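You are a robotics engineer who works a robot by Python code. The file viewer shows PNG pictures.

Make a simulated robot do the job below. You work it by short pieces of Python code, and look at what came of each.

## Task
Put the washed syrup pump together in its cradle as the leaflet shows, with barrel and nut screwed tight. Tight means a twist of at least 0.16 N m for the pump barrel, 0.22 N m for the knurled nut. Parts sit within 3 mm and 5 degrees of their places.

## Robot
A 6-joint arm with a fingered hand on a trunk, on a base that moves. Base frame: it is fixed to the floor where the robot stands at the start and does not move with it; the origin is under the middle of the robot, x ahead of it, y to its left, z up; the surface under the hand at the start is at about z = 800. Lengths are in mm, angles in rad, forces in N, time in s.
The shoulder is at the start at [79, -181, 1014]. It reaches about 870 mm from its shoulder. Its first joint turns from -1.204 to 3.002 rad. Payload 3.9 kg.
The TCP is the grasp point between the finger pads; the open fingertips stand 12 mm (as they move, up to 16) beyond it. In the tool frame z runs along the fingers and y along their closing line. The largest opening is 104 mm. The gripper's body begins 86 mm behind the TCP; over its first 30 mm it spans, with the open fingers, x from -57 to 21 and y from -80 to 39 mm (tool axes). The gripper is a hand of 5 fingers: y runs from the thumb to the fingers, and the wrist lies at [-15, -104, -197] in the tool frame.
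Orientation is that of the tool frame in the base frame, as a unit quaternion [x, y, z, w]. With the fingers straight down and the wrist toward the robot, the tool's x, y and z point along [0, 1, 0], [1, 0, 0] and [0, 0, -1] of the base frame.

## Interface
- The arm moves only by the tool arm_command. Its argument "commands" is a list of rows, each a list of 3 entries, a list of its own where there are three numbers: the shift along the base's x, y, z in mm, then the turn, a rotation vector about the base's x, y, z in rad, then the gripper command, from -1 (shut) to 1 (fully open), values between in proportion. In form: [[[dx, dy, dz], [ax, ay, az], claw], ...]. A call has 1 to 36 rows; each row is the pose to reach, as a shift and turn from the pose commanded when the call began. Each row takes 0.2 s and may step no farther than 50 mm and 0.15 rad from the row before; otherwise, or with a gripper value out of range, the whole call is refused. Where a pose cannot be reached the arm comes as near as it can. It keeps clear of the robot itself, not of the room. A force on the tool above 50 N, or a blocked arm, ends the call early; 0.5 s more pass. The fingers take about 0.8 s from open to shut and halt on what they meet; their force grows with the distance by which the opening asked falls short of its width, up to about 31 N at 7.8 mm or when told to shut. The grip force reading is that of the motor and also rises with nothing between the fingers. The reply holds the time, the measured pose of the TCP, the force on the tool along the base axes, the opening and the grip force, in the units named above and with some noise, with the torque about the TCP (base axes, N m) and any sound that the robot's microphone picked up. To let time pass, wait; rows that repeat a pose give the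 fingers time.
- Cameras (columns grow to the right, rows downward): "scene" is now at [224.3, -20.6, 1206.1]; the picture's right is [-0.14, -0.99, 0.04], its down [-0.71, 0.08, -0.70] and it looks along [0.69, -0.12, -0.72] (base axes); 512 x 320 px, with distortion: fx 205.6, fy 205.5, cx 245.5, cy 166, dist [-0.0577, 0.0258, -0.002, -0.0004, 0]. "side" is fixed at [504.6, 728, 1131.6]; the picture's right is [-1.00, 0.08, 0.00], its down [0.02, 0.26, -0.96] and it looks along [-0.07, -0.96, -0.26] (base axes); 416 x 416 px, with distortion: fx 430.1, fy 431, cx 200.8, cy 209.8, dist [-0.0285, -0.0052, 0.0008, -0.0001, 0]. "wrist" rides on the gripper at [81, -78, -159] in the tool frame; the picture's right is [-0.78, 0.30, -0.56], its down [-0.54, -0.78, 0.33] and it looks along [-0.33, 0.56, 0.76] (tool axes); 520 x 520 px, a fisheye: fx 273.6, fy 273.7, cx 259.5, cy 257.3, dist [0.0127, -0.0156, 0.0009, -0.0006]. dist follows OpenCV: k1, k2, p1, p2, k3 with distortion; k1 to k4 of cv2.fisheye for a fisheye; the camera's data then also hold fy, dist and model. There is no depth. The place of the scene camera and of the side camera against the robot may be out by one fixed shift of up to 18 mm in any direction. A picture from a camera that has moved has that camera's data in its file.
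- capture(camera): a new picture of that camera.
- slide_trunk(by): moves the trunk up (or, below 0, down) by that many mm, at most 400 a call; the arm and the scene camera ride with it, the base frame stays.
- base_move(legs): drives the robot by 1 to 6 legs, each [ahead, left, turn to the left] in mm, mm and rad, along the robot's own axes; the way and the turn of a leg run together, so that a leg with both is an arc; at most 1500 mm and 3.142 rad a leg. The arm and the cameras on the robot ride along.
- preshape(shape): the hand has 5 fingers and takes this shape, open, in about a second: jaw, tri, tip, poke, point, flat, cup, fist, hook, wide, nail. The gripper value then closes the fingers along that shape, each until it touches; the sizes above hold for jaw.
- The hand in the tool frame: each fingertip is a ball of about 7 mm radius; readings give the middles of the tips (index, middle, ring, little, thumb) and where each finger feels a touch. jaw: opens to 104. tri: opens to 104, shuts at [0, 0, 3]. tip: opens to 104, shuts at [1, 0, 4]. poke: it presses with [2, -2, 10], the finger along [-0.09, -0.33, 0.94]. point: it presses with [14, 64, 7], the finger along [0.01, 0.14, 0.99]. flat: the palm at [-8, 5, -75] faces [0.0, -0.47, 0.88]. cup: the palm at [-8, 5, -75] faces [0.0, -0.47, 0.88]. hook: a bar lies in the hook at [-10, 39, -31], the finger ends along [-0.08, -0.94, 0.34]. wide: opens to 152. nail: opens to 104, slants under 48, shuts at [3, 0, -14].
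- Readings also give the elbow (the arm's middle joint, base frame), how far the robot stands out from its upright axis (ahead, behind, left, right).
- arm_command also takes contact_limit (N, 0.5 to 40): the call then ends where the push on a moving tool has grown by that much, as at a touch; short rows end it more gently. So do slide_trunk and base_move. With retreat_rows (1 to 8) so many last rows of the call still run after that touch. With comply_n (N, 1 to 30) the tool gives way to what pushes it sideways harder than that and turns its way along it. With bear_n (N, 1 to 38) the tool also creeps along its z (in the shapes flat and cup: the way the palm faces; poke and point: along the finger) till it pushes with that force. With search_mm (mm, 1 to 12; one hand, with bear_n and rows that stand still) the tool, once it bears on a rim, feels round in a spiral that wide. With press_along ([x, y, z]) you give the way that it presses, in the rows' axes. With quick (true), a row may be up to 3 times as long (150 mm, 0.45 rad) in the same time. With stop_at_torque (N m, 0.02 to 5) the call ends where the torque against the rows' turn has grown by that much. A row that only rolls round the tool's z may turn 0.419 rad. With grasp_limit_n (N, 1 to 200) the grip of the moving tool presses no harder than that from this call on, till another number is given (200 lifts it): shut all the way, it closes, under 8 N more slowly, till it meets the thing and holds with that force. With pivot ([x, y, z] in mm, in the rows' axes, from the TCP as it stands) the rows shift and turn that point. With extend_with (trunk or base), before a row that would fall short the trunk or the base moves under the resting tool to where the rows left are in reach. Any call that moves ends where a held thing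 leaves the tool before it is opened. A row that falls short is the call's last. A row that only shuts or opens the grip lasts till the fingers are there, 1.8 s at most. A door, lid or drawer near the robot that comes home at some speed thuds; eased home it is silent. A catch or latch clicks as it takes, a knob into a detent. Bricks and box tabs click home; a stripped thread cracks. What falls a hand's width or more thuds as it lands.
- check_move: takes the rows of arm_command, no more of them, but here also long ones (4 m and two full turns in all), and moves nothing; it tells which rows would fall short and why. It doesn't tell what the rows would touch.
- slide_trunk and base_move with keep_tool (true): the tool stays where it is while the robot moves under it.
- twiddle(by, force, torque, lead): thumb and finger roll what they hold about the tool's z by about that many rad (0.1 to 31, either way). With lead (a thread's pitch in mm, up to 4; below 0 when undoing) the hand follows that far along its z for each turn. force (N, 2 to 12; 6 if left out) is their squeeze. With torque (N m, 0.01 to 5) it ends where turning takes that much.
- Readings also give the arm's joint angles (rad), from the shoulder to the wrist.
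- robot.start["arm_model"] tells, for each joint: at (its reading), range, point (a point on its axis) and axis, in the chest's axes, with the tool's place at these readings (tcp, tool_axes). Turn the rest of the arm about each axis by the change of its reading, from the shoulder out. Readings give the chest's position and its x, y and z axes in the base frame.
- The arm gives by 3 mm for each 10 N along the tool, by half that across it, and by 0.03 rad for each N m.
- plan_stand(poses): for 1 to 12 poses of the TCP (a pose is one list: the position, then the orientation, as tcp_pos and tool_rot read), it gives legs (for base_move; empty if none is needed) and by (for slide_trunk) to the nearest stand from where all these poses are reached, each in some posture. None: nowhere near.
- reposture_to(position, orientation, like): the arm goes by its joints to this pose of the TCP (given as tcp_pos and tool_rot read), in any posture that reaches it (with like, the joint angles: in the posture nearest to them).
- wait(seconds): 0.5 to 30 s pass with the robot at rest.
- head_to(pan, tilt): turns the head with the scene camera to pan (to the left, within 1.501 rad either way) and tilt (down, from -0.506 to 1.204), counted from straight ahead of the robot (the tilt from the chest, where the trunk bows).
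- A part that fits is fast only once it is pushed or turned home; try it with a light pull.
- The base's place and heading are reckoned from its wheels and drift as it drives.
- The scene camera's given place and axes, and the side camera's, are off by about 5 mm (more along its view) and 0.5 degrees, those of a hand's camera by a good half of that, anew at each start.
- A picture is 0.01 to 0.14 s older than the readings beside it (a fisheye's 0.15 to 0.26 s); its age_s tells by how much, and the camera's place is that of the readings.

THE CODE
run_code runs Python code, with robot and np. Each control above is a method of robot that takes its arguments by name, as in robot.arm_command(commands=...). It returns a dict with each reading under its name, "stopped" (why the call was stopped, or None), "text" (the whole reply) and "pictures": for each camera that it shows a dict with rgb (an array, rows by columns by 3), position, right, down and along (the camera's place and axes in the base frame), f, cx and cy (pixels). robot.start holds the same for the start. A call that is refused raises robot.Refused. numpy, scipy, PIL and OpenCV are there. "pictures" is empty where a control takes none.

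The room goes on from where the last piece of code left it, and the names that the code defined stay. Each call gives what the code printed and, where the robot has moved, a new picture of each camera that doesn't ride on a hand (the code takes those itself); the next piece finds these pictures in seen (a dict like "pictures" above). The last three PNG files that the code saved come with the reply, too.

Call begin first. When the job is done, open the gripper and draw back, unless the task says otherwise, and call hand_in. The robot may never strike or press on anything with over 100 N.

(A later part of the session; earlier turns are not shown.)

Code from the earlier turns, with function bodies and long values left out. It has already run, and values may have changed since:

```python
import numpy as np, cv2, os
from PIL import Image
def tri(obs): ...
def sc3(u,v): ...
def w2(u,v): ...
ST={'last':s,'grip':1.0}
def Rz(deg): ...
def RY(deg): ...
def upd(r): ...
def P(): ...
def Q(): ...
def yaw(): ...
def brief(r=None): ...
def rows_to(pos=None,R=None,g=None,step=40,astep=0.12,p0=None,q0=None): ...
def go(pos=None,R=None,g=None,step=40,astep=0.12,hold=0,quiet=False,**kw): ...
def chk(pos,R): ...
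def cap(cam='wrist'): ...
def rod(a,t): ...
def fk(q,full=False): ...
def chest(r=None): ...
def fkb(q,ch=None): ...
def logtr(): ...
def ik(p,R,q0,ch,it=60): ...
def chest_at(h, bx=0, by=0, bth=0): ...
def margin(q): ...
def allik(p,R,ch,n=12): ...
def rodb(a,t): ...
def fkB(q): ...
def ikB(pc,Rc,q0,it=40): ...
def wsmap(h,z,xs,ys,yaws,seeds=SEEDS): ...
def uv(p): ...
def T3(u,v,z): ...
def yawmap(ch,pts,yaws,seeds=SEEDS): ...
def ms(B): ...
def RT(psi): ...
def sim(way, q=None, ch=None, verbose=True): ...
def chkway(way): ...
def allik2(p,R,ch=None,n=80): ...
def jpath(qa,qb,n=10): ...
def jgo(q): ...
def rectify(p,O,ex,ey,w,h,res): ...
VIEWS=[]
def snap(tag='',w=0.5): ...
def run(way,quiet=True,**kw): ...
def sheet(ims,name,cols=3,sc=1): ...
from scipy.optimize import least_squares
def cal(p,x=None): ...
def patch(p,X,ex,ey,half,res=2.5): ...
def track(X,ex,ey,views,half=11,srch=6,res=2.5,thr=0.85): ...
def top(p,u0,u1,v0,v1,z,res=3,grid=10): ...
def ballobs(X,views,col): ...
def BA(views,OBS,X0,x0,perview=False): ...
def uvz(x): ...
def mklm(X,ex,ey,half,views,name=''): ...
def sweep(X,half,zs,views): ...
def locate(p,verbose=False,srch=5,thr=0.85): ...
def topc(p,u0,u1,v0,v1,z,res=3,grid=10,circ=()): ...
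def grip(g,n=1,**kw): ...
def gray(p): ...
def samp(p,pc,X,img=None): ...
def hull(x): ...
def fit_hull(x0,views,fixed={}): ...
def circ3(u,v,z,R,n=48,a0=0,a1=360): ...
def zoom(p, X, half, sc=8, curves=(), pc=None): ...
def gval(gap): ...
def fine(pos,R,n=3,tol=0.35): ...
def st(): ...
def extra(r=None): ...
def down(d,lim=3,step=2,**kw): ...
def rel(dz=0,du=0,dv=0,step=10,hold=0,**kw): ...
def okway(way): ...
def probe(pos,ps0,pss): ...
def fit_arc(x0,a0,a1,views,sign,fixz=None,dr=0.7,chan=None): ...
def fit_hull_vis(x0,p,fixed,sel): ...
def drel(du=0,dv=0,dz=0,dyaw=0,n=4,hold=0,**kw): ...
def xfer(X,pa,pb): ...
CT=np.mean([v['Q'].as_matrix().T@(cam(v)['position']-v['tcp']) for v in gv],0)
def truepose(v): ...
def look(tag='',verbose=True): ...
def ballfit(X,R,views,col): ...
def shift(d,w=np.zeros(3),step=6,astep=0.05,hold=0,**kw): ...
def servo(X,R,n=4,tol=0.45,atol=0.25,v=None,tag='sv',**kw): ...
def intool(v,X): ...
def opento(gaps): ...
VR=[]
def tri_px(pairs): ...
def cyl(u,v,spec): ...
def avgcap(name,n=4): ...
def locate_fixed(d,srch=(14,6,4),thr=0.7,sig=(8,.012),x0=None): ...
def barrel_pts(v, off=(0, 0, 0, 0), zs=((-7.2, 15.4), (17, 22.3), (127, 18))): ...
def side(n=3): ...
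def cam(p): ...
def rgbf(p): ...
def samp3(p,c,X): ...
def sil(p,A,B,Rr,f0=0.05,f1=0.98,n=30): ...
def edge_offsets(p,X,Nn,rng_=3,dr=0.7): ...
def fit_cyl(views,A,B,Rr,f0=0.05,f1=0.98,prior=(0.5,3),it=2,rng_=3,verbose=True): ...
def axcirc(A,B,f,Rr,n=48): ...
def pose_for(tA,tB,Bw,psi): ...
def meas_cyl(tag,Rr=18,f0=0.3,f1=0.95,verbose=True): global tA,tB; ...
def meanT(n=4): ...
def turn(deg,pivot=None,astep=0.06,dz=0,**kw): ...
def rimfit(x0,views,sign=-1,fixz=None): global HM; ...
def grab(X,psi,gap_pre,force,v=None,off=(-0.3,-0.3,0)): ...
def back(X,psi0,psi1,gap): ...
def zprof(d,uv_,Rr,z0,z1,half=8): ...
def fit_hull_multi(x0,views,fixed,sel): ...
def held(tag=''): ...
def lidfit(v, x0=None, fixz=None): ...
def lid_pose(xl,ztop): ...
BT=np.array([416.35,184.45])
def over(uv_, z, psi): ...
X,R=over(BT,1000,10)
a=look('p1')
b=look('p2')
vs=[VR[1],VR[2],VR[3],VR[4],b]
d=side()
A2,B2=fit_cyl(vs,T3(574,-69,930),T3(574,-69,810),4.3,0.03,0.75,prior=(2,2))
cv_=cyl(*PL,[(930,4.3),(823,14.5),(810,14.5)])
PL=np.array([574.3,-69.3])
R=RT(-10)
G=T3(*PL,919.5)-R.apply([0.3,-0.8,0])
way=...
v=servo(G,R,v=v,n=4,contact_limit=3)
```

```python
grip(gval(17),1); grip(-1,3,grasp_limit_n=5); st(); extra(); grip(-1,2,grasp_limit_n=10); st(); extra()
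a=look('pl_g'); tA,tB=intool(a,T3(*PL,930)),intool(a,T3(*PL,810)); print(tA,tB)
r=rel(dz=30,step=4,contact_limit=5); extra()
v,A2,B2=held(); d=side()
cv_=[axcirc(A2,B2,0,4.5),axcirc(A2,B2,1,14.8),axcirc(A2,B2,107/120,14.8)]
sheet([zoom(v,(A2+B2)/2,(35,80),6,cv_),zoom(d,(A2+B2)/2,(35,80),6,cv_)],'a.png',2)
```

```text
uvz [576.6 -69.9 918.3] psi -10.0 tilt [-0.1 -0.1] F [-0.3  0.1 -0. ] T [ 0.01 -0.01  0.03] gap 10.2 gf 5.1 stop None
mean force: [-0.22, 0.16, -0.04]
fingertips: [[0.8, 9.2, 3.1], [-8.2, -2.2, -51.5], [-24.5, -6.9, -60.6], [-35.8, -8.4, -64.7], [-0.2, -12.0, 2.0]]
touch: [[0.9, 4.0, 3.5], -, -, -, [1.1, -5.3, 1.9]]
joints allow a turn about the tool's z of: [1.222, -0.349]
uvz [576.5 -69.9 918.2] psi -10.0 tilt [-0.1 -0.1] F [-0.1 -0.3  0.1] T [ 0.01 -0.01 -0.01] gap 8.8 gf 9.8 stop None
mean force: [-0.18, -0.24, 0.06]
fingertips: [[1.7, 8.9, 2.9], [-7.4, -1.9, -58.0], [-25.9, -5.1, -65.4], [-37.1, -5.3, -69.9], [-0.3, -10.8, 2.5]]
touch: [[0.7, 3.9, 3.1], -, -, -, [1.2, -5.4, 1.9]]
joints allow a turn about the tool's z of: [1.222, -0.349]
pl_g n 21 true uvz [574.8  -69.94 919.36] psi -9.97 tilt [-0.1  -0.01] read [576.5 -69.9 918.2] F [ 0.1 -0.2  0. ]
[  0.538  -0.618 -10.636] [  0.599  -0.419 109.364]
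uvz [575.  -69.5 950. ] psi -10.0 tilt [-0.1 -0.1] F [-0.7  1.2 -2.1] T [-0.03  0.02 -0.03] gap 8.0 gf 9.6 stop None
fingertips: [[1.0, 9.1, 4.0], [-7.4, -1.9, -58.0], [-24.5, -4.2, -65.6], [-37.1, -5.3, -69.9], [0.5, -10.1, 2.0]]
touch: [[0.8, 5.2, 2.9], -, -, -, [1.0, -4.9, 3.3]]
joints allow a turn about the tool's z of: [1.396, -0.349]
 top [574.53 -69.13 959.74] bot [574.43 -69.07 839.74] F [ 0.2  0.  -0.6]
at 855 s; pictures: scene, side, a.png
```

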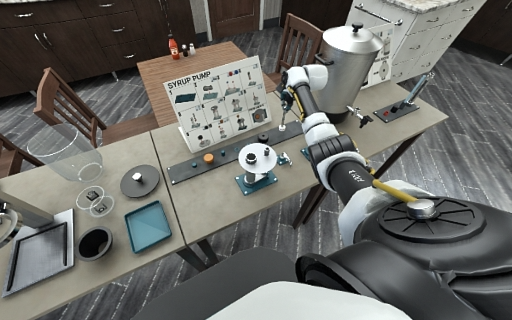

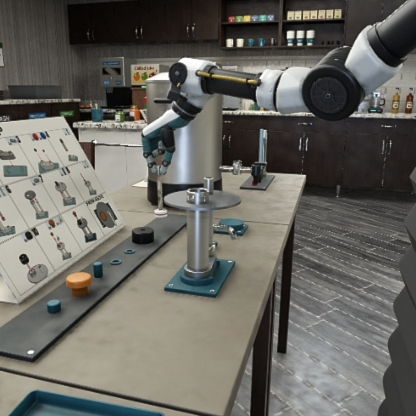

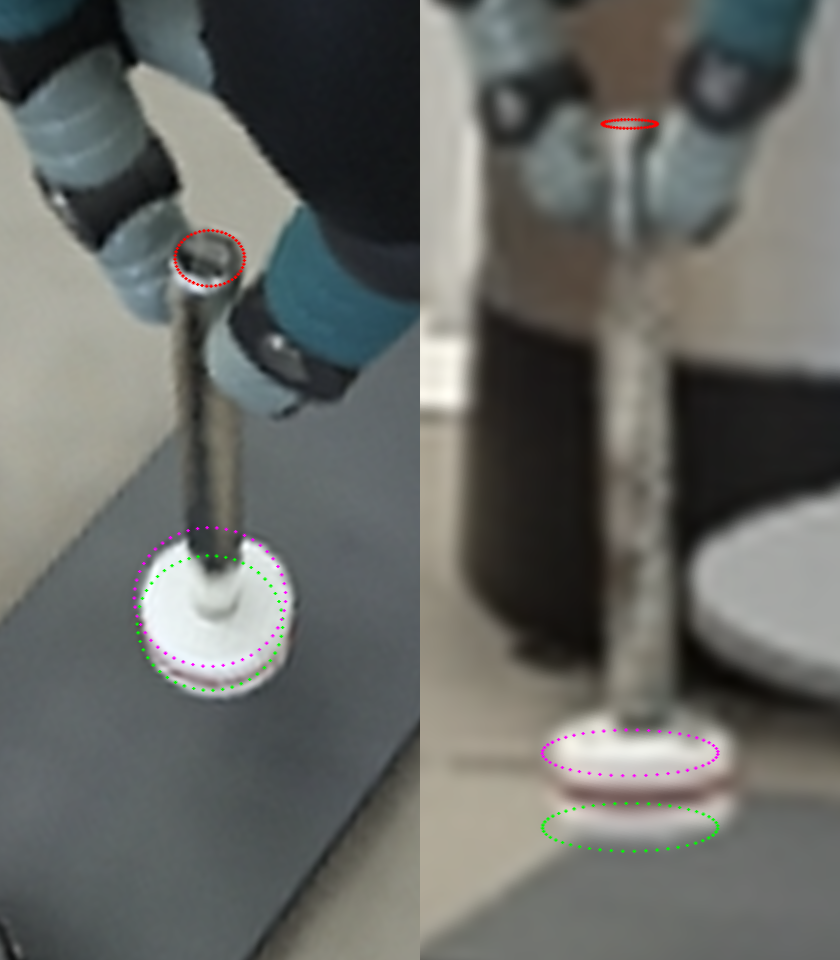

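```python
run([(G+[0,0,100],R),(T3(540,60,1090),RT(10)),(T3(520,170,1093),RT(15))],step=18)
def pistonfit(v,d,tA,tB,verbose=True):
    A,B=v['T']+v['R'].apply(tA),v['T']+v['R'].apply(tB)
    for it in range(3):
        rows=[];rhs=[]; rg=4 if it==0 else 1.5
        # hand camera: far half of the top rim, near half of the bottom rim
        o=cam(v)['position']; e=(o-B)*[1,1,0]; e/=np.linalg.norm(e)
        for f,sg in ((107/120,-1),(1.0,1)):
            C=A+(B-A)*f; X=axcirc(A,B,f,14.85,60); n=(X-C)/14.85; s_=(sg*(n@e)>0.05)&((sg>0)|(n@e>-0.85))
            t,g=edge_offsets(v,X[s_],n[s_],rg,0.6); ok=g>25
            rows+= [np.r_[nn[:2],1,0] for nn in n[s_][ok]]; rhs+=list(t[ok])
        if d is not None:
            X,Nn=sil(d,A,B,14.85,0.9,0.99,10); t,g=edge_offsets(d,X,Nn,rg,0.9); ok=g>20
            rows+= [np.r_[nn[:2],0,1] for nn in Nn[ok]]; rhs+=list(t[ok])
        rows=np.array(rows);rhs=np.array(rhs)
        x=least_squares(lambda x:np.r_[(rows@x-rhs)/0.3,x[2:]/0.4],np.zeros(4),loss='cauchy').x; B=B+np.r_[x[:2],0]
    if verbose: print('piston',uvz(B).round(2),'tool',intool(v,B).round(2),'dR',x[2:].round(2),len(rhs),np.median(np.abs(rows@x-rhs)).round(2))
    return intool(v,B)
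v=look('pl_m'); d=side(); tB=np.array([-0.5,-2.5,109.4]); tA=np.array([0.7,-0.9,-10.6])
t1=pistonfit(v,None,tA,tB); tB=pistonfit(v,d,tA,t1)
A2,B2=v['T']+v['R'].apply(tA),v['T']+v['R'].apply(tB)
cv_=[axcirc(A2,B2,0,4.5),axcirc(A2,B2,1,14.8),axcirc(A2,B2,107/120,14.8)]
sheet([zoom(v,(A2+B2)/2,(35,80),6,cv_),zoom(d,(A2+B2)/2,(35,80),6,cv_)],'a.png',2)
```

```text
pl_m n 23 true uvz [ 520.03  170.79 1093.12] psi 15.11 tilt [0.17 0.27] read [ 519.3  170.5 1092. ] F [ 0.1  0.1 -0.8]
piston [517.54 170.6  983.7 ] tool [  0.06  -2.9  109.4 ] dR [0.11 0.  ] 47 0.11
piston [517.34 170.5  983.7 ] tool [  0.01  -3.12 109.4 ] dR [0.04 0.03] 64 0.17
at 861 s; pictures: scene, side, a.png
```

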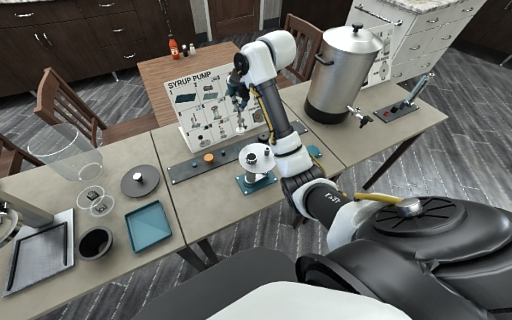

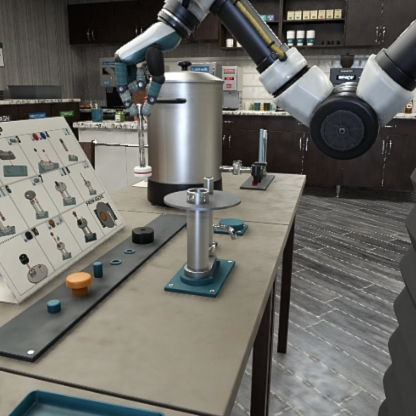

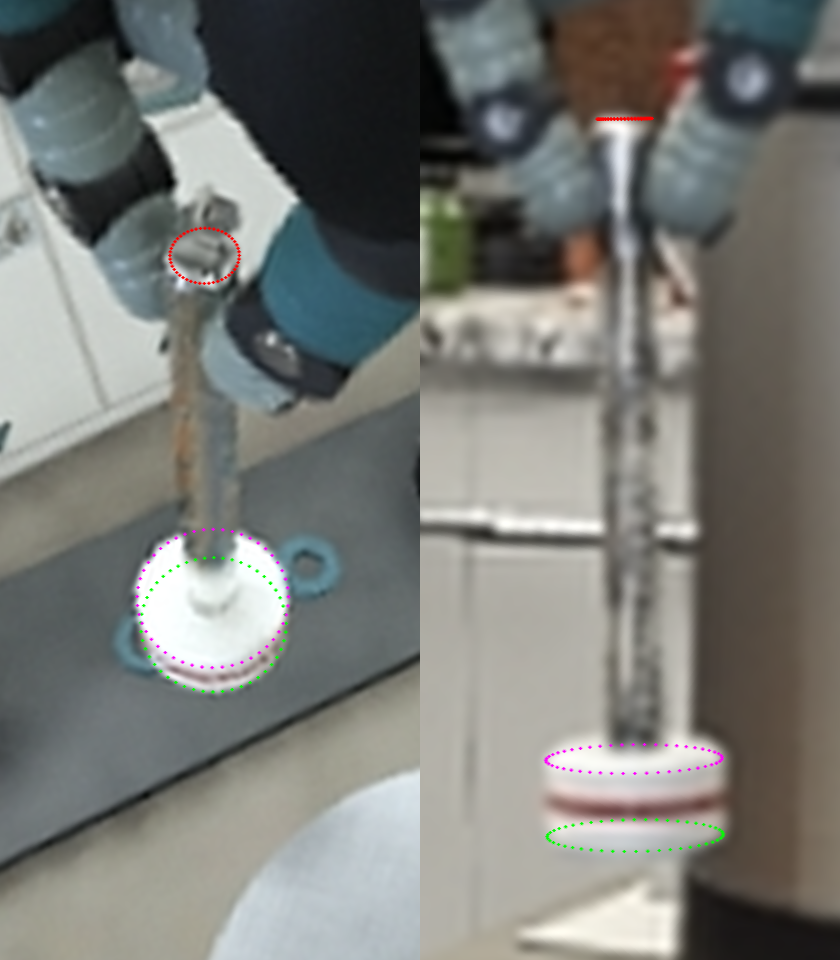

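```python
X,R2=pose_for(tA,tB,T3(*BT,969.5),15)
run([(X+[0,0,14],R2)],step=15)
v=servo(X,R2,n=2,contact_limit=2.5)
for i in range(4):
    d=side(); tB=pistonfit(v,d,tA,tB); B2=v['T']+v['R'].apply(tB); e=T3(*BT,969)-B2
    if np.linalg.norm(e[:2])<0.35 or i==3: break
    shift(e,contact_limit=2.5); v=look('pl_a',False)
A2=v['T']+v['R'].apply(tA); print(uvz(A2))
cv_=[axcirc(A2,B2,1,14.8),axcirc(A2,B2,107/120,14.8),circ3(*BT,965.3,18)[0]]
sheet([zoom(v,T3(*BT,970),35,9,cv_),zoom(d,T3(*BT,970),35,9,cv_)],'a.png',2)
```

```text
servo 1 n 22 err [-0.08  0.26  0.07] rot [-0.04  0.06 -0.01] F [-0.  -0.  -0.5]
piston [414.15 183.86 969.57] tool [ -0.21  -5.27 109.36] dR [-0.16  1.49] 50 0.11
piston [418.41 185.97 969.23] tool [  0.6   -2.86 109.4 ] dR [ 0.15 -0.11] 47 0.3
piston [416.57 182.4  969.76] tool [ -1.05  -3.09 109.39] dR [ 0.42 -0.34] 48 0.21
piston [413.95 185.02 969.04] tool [  0.37  -5.37 109.36] dR [0.29 1.48] 52 0.1
[ 416.475  185.236 1089.056]
at 870 s; pictures: scene, side, a.png
```

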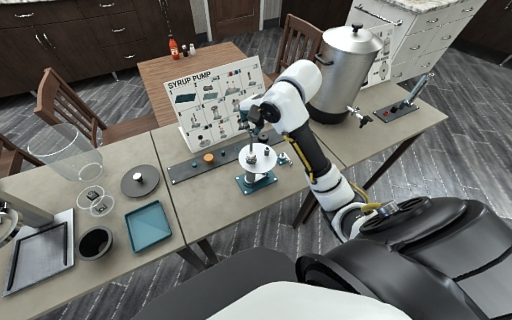

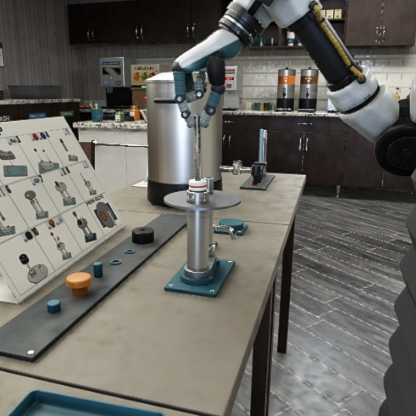

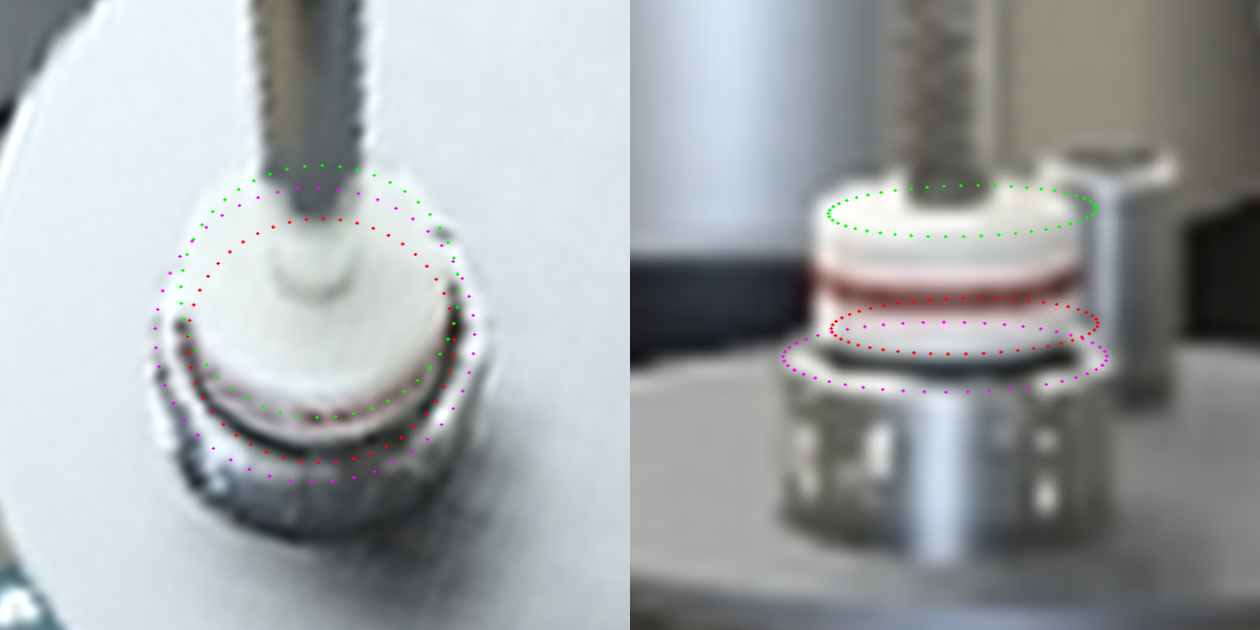

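```python
tB=np.array([0.0,-3.1,109.4]); v,A2,B2=held()
e=T3(*BT,968)-B2; shift(e,contact_limit=2.5); v,A2,B2=held()
r=down(12,lim=3,step=1.0); v,A2,B2=held(); d=side()
cv_=[axcirc(A2,B2,107/120,14.8)]
sheet([zoom(v,T3(*BT,970),35,9,cv_),zoom(d,T3(*BT,970),35,9,cv_)],'a.png',2)
```

```text
top [ 416.48  185.22 1089.  ] bot [416.26 185.21 968.98] F [-0.1  0.3 -0.7]
 top [ 416.26  185.14 1088.02] bot [416.09 185.07 968.  ] F [-0.  -0.4 -1.5]
uvz [ 417.9  185.4 1063.6] psi 14.9 tilt [0.9 0.5] F [-0.6  0.6 -1.1] T [ 0.01 -0.05  0.02] gap 8.0 gf 10.5 stop None
 top [ 416.34  184.   1076.1 ] bot [416.1  183.99 956.08] F [ 0.4  0.2 -0.7]
at 875 s; pictures: scene, side, a.png
```

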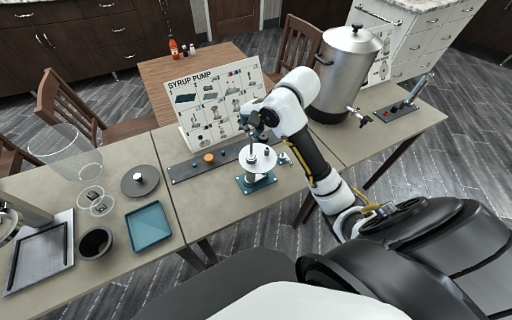

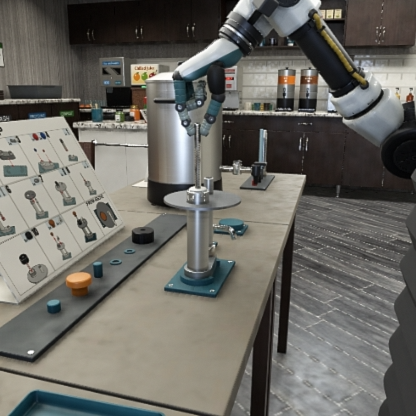

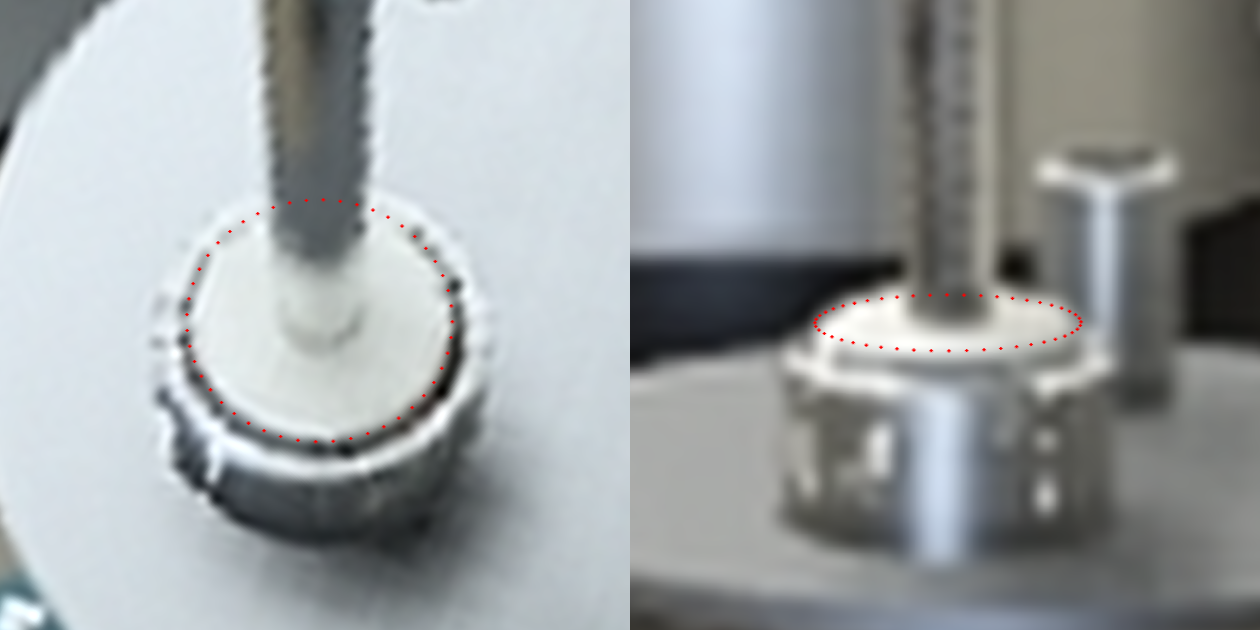

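```python
r=down(34,lim=3,step=2); v,A2,B2=held()
if not r['stopped']:
    r=down(14,lim=2.5,step=1); v,A2,B2=held()
extra()
```

```text
uvz [ 417.6  185.1 1030. ] psi 14.9 tilt [0.9 0.5] F [-0.1 -0.   0.4] T [-0.    0.01  0.02] gap 8.0 gf 10.1 stop None
 top [ 415.94  184.97 1041.35] bot [415.79 184.91 921.33] F [ 0.1 -0.  -0.6]
uvz [ 417.3  186.  1027.5] psi 14.9 tilt [0.9 0.5] F [ 0.4 -0.4  1.6] T [-0.01  0.03  0.  ] gap 8.0 gf 9.6 stop stopped in row 4: the force on the tool changed by as much as was asked; the commanded pose now lies on the row's line, as far along as the tool got
 top [ 416.08  185.54 1039.33] bot [415.97 185.48 919.31] F [-0.3 -0.6  1.5]
mean force: [-0.46, -0.52, 1.47]
fingertips: [[1.3, 9.3, 2.2], [-7.4, -1.9, -58.0], [-24.5, -4.2, -65.6], [-37.1, -5.3, -69.9], [-0.5, -10.2, 2.2]]
touch: [[1.0, 5.1, 2.3], -, -, -, [1.2, -5.0, 3.3]]
at 881 s; pictures: scene, side
```

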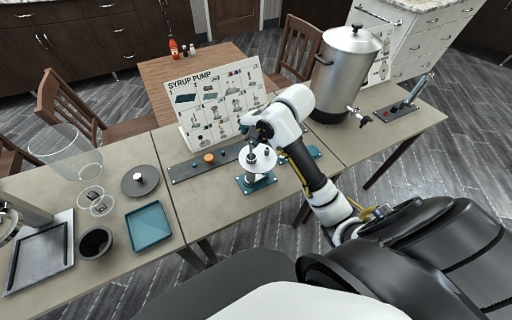

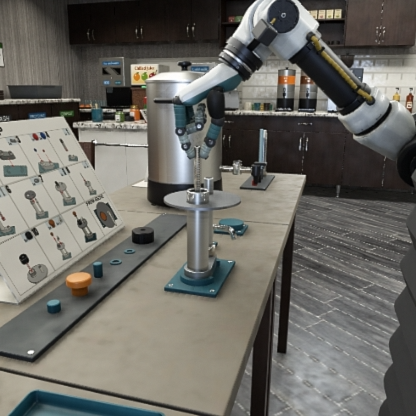

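```python
for i in range(4):
    drel(dz=-1.5,n=2,hold=1); v,A2,B2=held(); print(ST['last']['fingertips'][0],ST['last']['fingertips'][4],ST['last'].get('touch'))
    if ST['last']['mean force'][2]>5.5: break
d=side()
cv_=[axcirc(A2,B2,0,4.5)]
sheet([zoom(v,A2-[0,0,20],45,7,cv_),zoom(d,A2-[0,0,20],45,7,cv_)],'a.png',2)
```

```text
uvz [ 418.7  184.9 1027.7] psi 14.9 tilt [0.9 0.5] F [-0.5 -0.2  1.9] T [ 0.02  0.03 -0.04] gap 8.1 gf 10.4 stop None
 top [ 416.43  185.1  1039.04] bot [416.43 185.05 919.02] F [-0.3 -0.4  2.8]
[1.3, 9.3, 2.2] [-0.5, -10.2, 2.2] [[1.5, 4.8, 3.2], None, None, None, [1.6, -5.9, 2.8]]
uvz [ 418.2  184.7 1027.4] psi 15.0 tilt [0.9 0.5] F [-0.2 -0.3  4.2] T [0.02 0.01 0.  ] gap 8.1 gf 9.5 stop None
 top [ 415.99  184.86 1038.21] bot [416.34 184.82 918.19] F [-0.1 -0.5  4.5]
[1.3, 9.3, 2.2] [-0.5, -10.2, 2.2] [[1.1, 4.8, 2.7], None, None, None, [1.1, -5.0, 2.6]]
uvz [ 417.9  185.6 1027.8] psi 15.0 tilt [1.  0.5] F [0.4 0.1 6.8] T [-0.01 -0.    0.01] gap 8.5 gf 10.2 stop None
 top [ 416.17  185.43 1038.34] bot [416.54 185.27 918.32] F [ 0.  -0.2  6.4]
[1.3, 9.3, 2.2] [-0.5, -10.2, 2.2] [[1.1, 5.4, 2.6], None, None, None, [0.4, -4.5, 3.4]]
at 885 s; pictures: scene, side, a.png
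```

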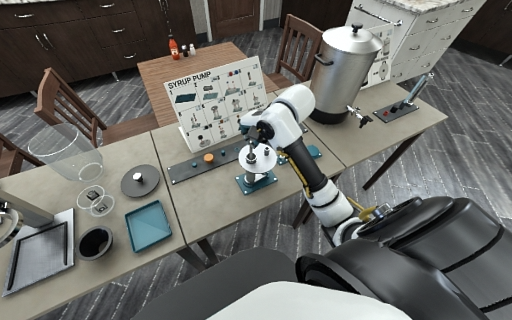

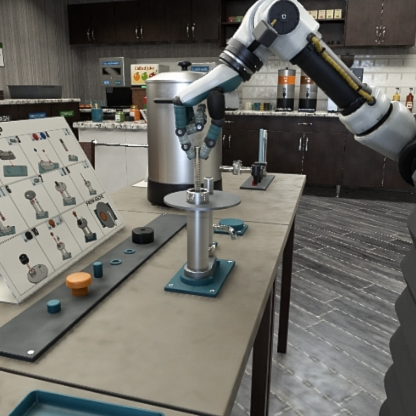

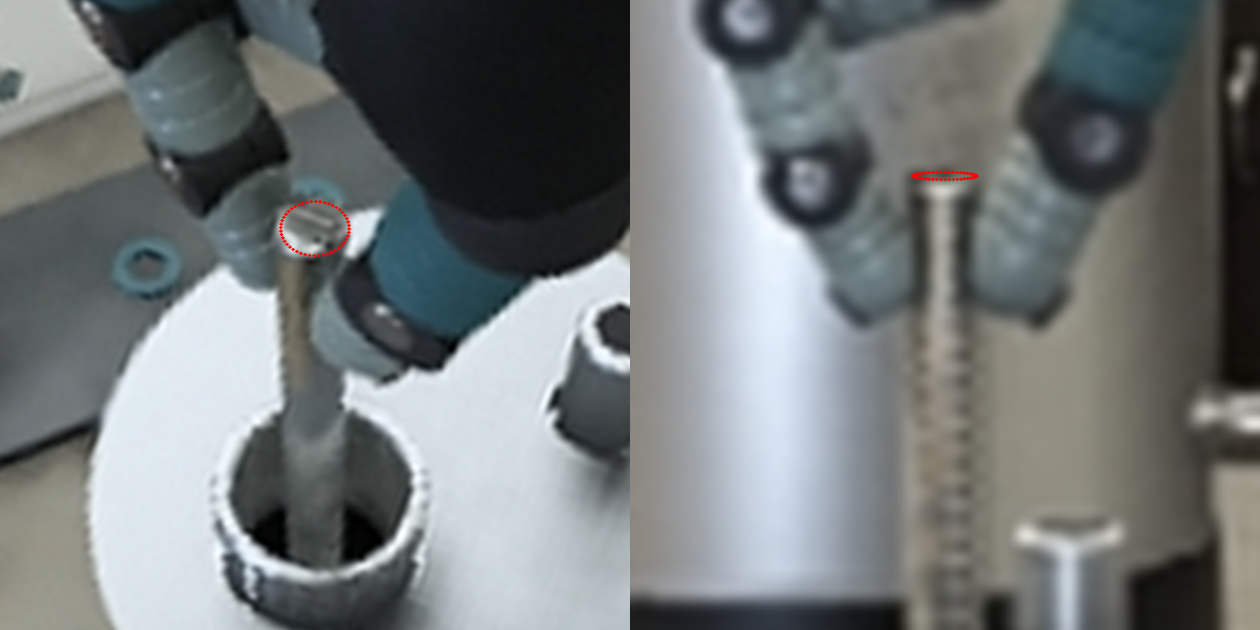

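```python
drel(dz=3.5,n=2,hold=1)
e3=[x for x in VIEWS if x['tag']=='e3'][-1]; in1=[x for x in VIEWS if x['tag']=='in1'][-1]
print(uvz(cam(e3)['position']),uvz(cam(in1)['position']))
def boost(im,lo=0,hi=130): return np.clip((im.astype(float)-lo)/(hi-lo),0,1).__pow__(0.7).__mul__(255).astype(np.uint8)
cA=[circ3(*BT,847,15.5)[0],circ3(*BT,847,9.7)[0]]
ims=[]
for x in (e3,in1):
    ims+= [boost(zoom(x,T3(*BT,845)+[0.01,0,0],30,12)),boost(zoom(x,T3(*BT,845)+[0.01,0,0],30,12,cA))]
sheet(ims,'a.png',2)
```

```text
uvz [ 417.9  185.8 1028.3] psi 15.1 tilt [0.8 0.6] F [-0.5 -0.1  2.1] T [-0.01 -0.01  0.03] gap 8.4 gf 9.9 stop None
[ 380.57   203.394 1119.457] [ 416.246  182.558 1117.451]
at 885 s; pictures: scene, side, a.png
```

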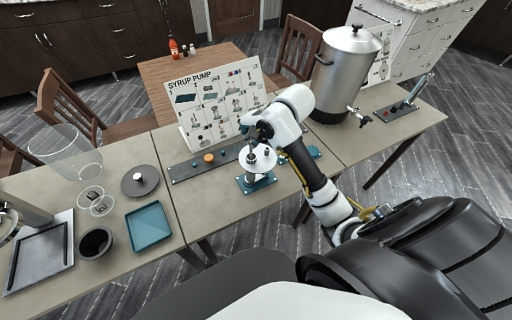

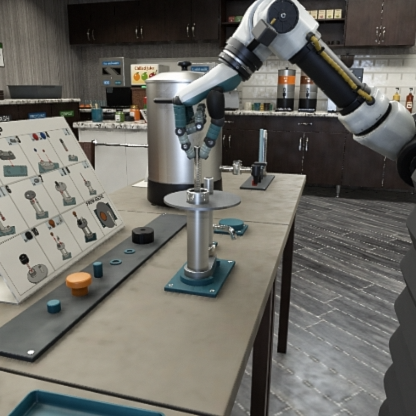

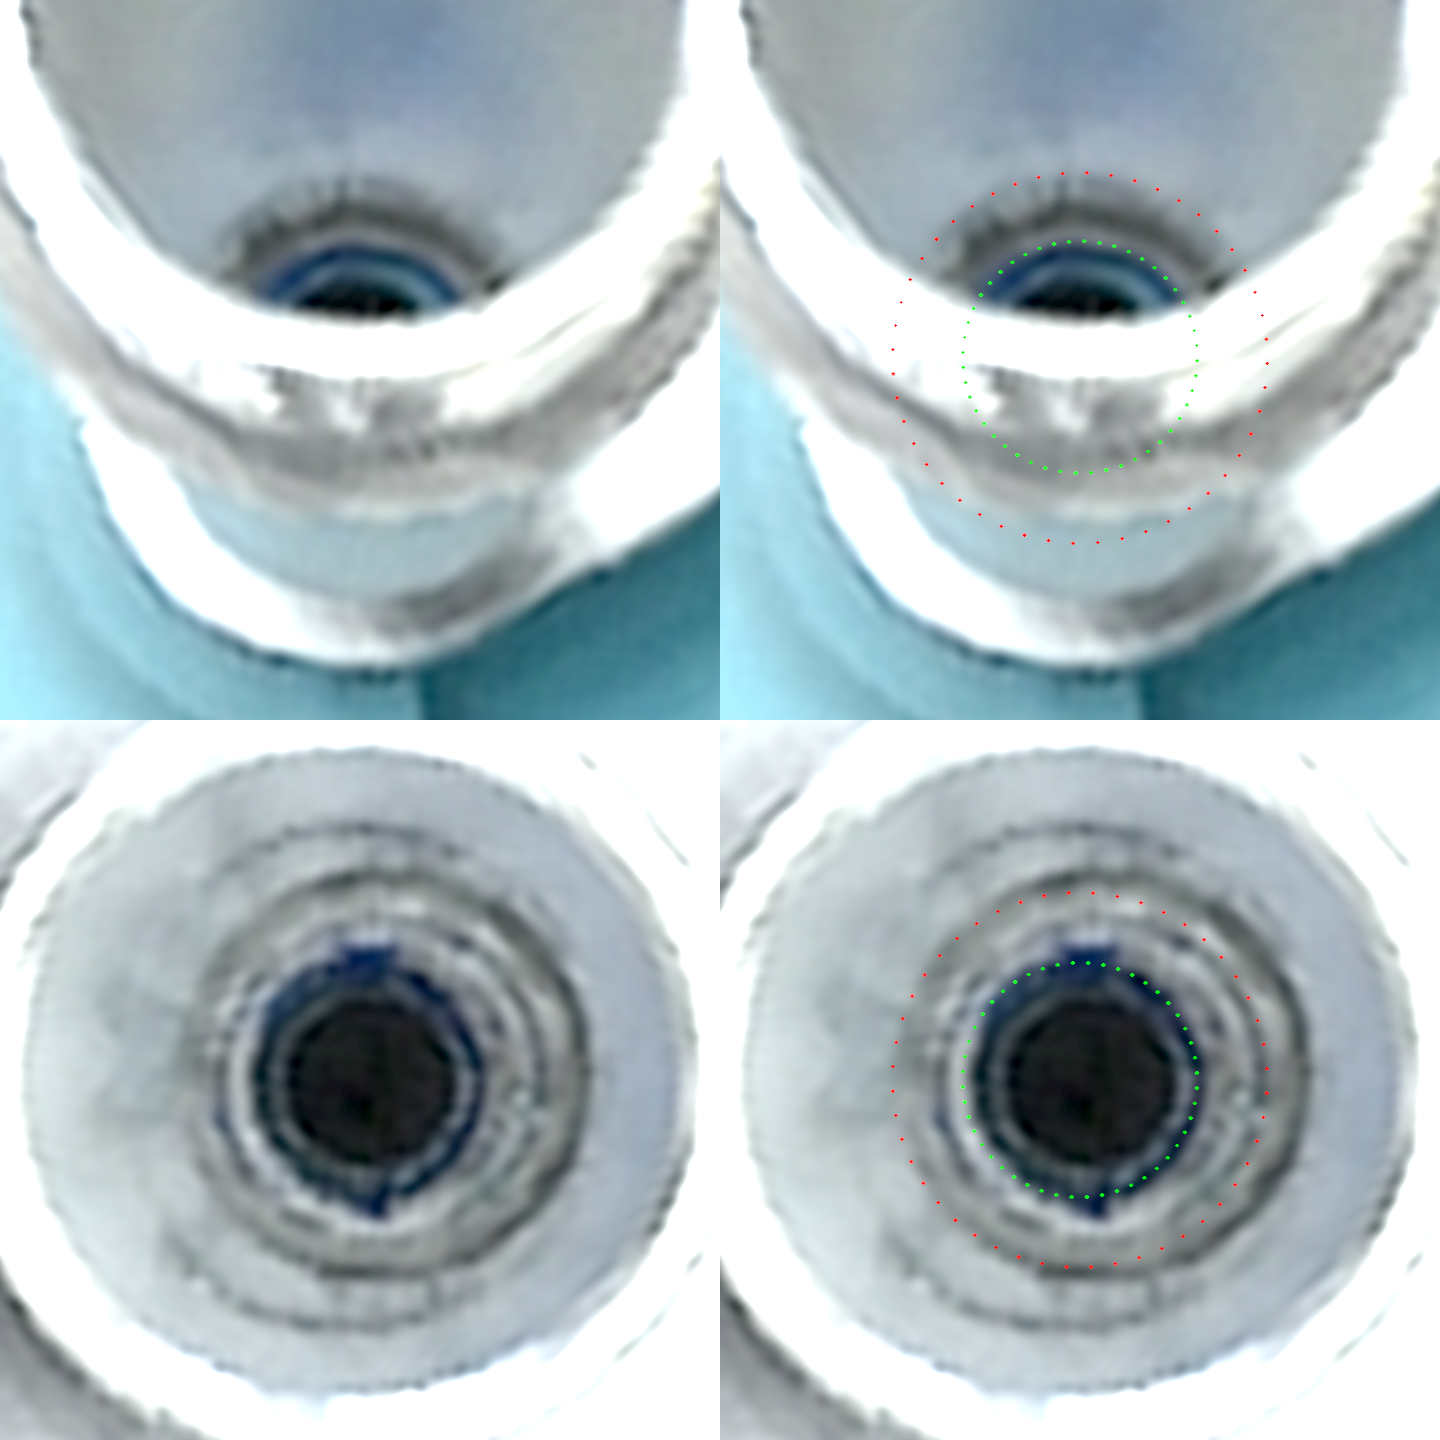

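```python
drel(dz=0.8,n=1,hold=1)
opento([14,20,28,28]); rel(dz=30,step=8)
a=look('q1'); run([(T3(440,165,1065),RT(60))]); b=look('q2'); d=side()
A2,B2=fit_cyl([a,b,d],T3(*BT,1038.5),T3(*BT,918.5),4.9,0.02,0.55,prior=(2,1))
RODA,RODB=A2.copy(),B2.copy()
cv_=[axcirc(A2,B2,0,4.5),axcirc(A2,B2,0.6,5)]
sheet([zoom(x,T3(*BT,1000),(35,55),8,cv_) for x in (a,b,d)],'a.png',3)
vs=[VR[1],VR[2],VR[3],VR[4],VR[5],VR[7],VIEWS[0],VIEWS[1]]
NH=fit_arc([580.5,20.5,834,5.5],0,360,vs,-1); print(NH); NO=fit_arc([*NH[:3],24],-80,80,vs,0,fixz=NH[2]); print(NO)
cv_=[circ3(*NH)[0],circ3(*NH[:3],24)[0],circ3(*NH[:2],810,24)[0]]
sheet([zoom(x,T3(*NH[:2],825),35,7,cv_) for x in (VR[1],VR[2],VIEWS[5],VIEWS[0])]+[zoom(x,T3(*NH[:2],825),35,7) for x in (VR[1],VR[2],VIEWS[5],d)],'b.png',4)
```

```text
uvz [ 417.6  185.5 1028.3] psi 15.1 tilt [0.8 0.6] F [ 0.  -0.6  1.7] T [0.   0.   0.03] gap 8.4 gf 10.4 stop None
uvz [ 417.8  185.5 1027.8] psi 15.1 tilt [0.8 0.6] F [0.  0.  0.4] T [ 0.   -0.01  0.01] gap 30.7 gf 0.1 stop None
mean force: [0.03, 0.01, 0.35]
fingertips: [[-0.2, 20.7, 4.2], [-8.9, -3.8, -47.8], [-24.8, -6.7, -55.2], [-36.0, -8.4, -62.5], [0.0, -21.9, 3.2]]
joints allow a turn about the tool's z of: [1.047, -1.222]
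uvz [ 417.6  185.8 1058.4] psi 15.1 tilt [0.8 0.6] F [ 1.1 -0.9 -0.3] T [-0.   -0.02 -0.01] gap 30.7 gf 0.1 stop None
q1 n 24 true uvz [ 417.82  184.54 1058.39] psi 15.00 tilt [0.91 0.54] read [ 417.6  185.8 1058.2] F [ 0.4 -0.1 -0. ]
q2 n 8 true uvz [ 440.81  164.38 1065.24] psi 59.80 tilt [0.3 0.3] read [ 440.   165.3 1064.9] F [ 0.1  0.1 -0.2]
top [ 416.3  184.2 1038.5] bot [415.09 184.52 918.5 ] dR [-0.03 -0.09 -0.42] n [57 57 54] med 0.17
[582.078  23.511 834.042   5.39 ]
[581.313  23.662 834.042  24.783]
at 892 s; pictures: scene, side, a.png, b.png
```

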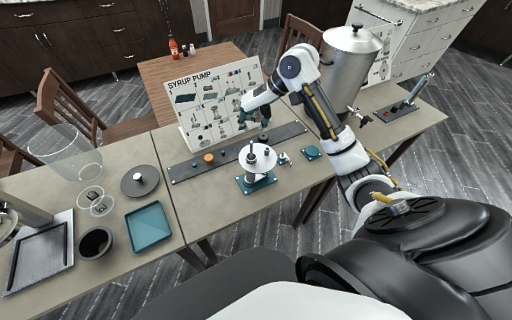

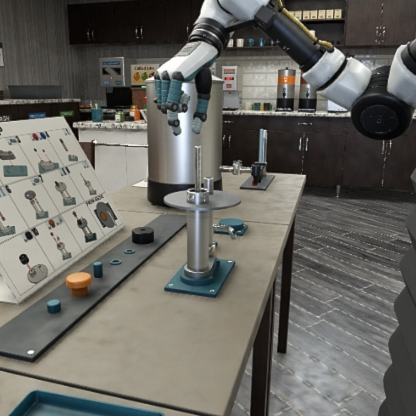

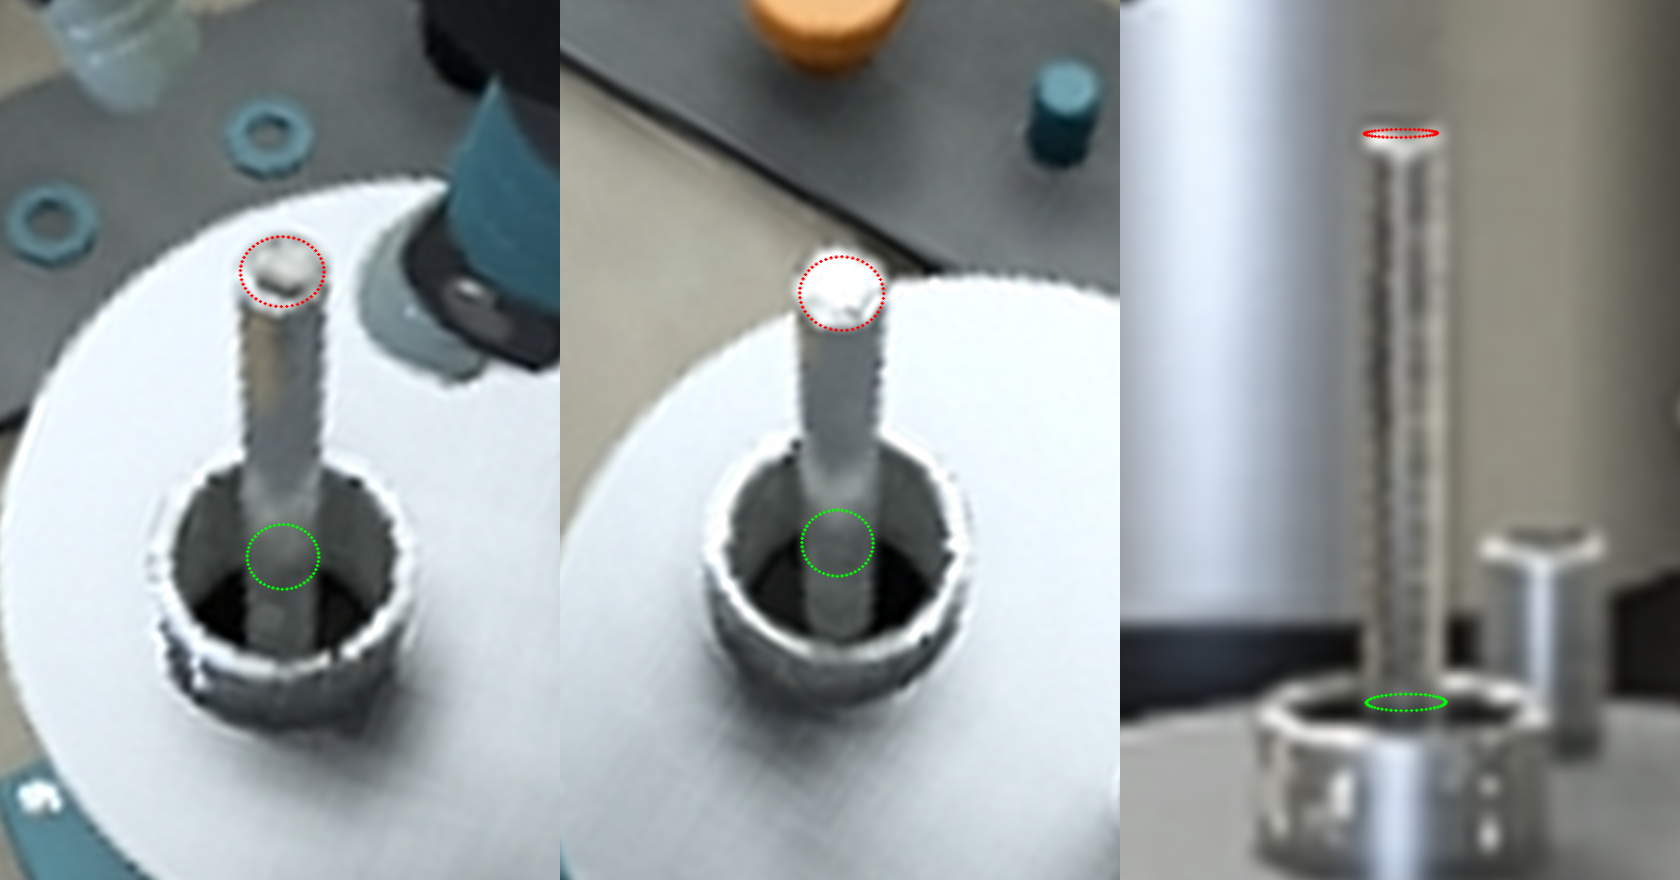

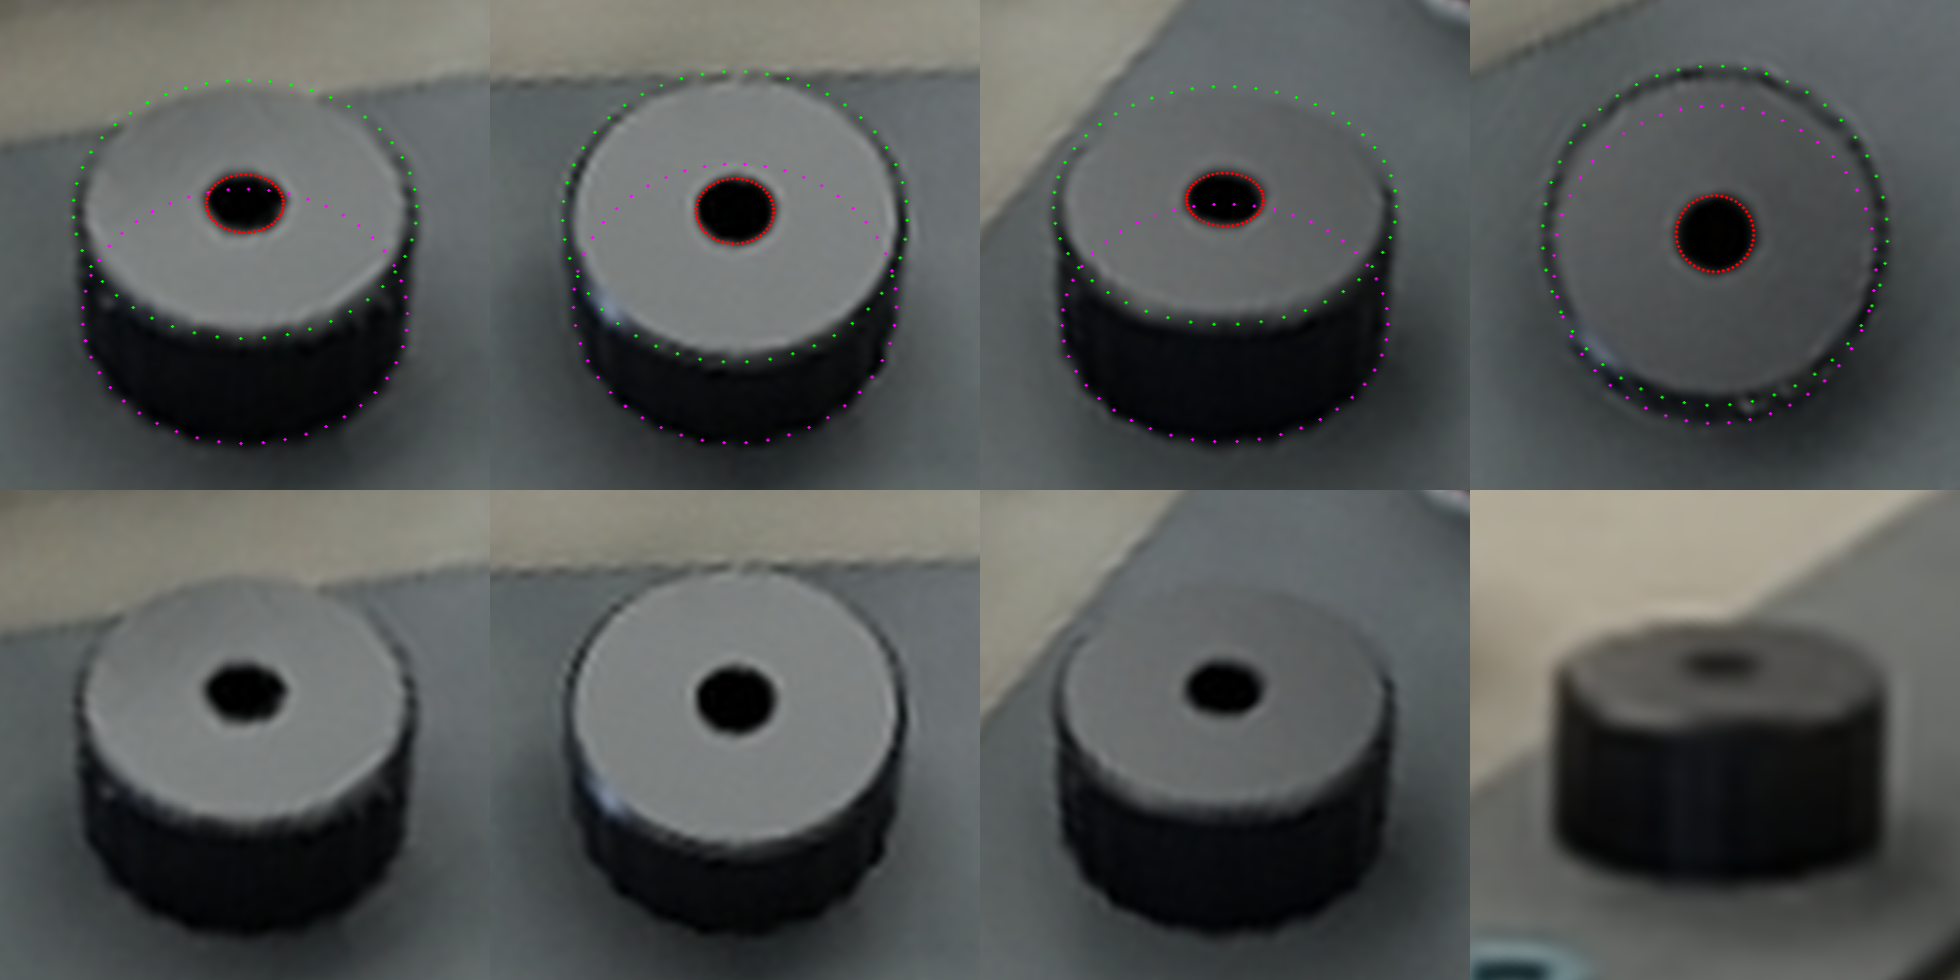

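```python
NU=np.array([582.05,23.5])
run([(T3(520,120,1075),RT(20)),(T3(570,30,1000),RT(-5))],step=25)
upd(robot.preshape(shape='tri')); grip(gval(68))
R=RT(-5); G=T3(*NU,830.6)-R.apply([0,0.2,0])
run([(G+[0,0,45],R)],step=25)
v=servo(G+[0,0,22],R,n=1,contact_limit=3); v=servo(G,R,v=v,n=3,contact_limit=3)
grip(gval(54),1); grip(-1,3,grasp_limit_n=6); st(); extra(); grip(-1,2,grasp_limit_n=14); st(); extra()
a=look('nu_g')
r=rel(dz=25,step=4,contact_limit=5); extra(); b=look('nu_l'); d=side()
tN=intool(a,T3(*NU,834)); print(tN); C=b['T']+b['R'].apply(tN); c_=uvz(C)
print(rimfit([*c_,5.4],[b],fixz=c_[2]),c_)
cv_=[circ3(*c_,5.4)[0],circ3(*c_,24)[0],circ3(c_[0],c_[1],c_[2]-24,24)[0]]
sheet([zoom(b,C-[0,0,5],45,7,cv_),zoom(d,C-[0,0,5],45,7,cv_)],'a.png',2)
```

```text
servo 0 n 27 err [0.16 0.17 0.32] rot [-0.    0.14  0.05] F [-0.5 -0.3  0. ]
servo 2 n 22 err [-0.27 -0.15  0.47] rot [ 0.12  0.08 -0.24] F [0.1 0.1 0.2]
uvz [582.1  24.2 831.6] psi -5.3 tilt [-0.3 -0. ] F [0.1 0.1 0.1] T [ 0.03 -0.01  0.  ] gap 41.3 gf 6.0 stop None
mean force: [0.13, 0.02, 0.1]
fingertips: [[8.7, 27.6, 4.0], [-9.1, 27.1, 3.6], [-24.0, -6.3, -63.0], [-36.3, -8.3, -68.4], [-0.1, -28.5, 3.0]]
touch: [[7.4, 21.6, 3.9], [-6.8, 21.7, 4.2], -, -, [0.9, -23.2, 3.6]]
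joints allow a turn about the tool's z of: [1.047, -0.349]
uvz [582.   24.2 831.5] psi -5.3 tilt [-0.3 -0. ] F [-0.2  0.1  0. ] T [-0.01  0.03  0.  ] gap 40.0 gf 13.6 stop None
mean force: [-0.14, 0.17, 0.03]
fingertips: [[9.1, 27.4, 3.9], [-9.1, 25.5, 3.9], [-24.9, -4.4, -65.1], [-37.1, -5.4, -69.8], [0.4, -28.1, 2.3]]
touch: [[8.3, 23.0, 4.1], [-8.2, 22.6, 3.7], -, -, [0.9, -23.0, 3.2]]
joints allow a turn about the tool's z of: [1.047, -0.349]
nu_g n 22 true uvz [581.46  23.39 830.94] psi -5.28 tilt [-0.09  0.12] read [582.   24.2 831.6] F [ 0.   0.3 -0.2]
uvz [581.   25.2 856.4] psi -5.3 tilt [-0.3 -0. ] F [-0.4 -0.  -0.6] T [0.03 0.03 0.  ] gap 39.0 gf 14.1 stop None
fingertips: [[9.1, 27.4, 3.9], [-9.1, 25.5, 3.9], [-24.9, -3.9, -66.2], [-36.5, -5.8, -71.0], [0.4, -28.1, 2.3]]
touch: [[8.3, 23.3, 5.0], [-8.6, 22.3, 4.3], -, -, [0.7, -22.8, 3.7]]
joints allow a turn about the tool's z of: [1.222, -0.524]
nu_l n 29 true uvz [581.59  23.63 856.2 ] psi -5.32 tilt [-0.15  0.1 ] read [581.   25.1 856.3] F [-0.   0.1 -0.3]
[ 0.175  0.576 -3.06 ]
[585.413  23.374 859.262   1.92 ] [582.191  23.748 859.262]
at 915 s; pictures: scene, side, a.png
```

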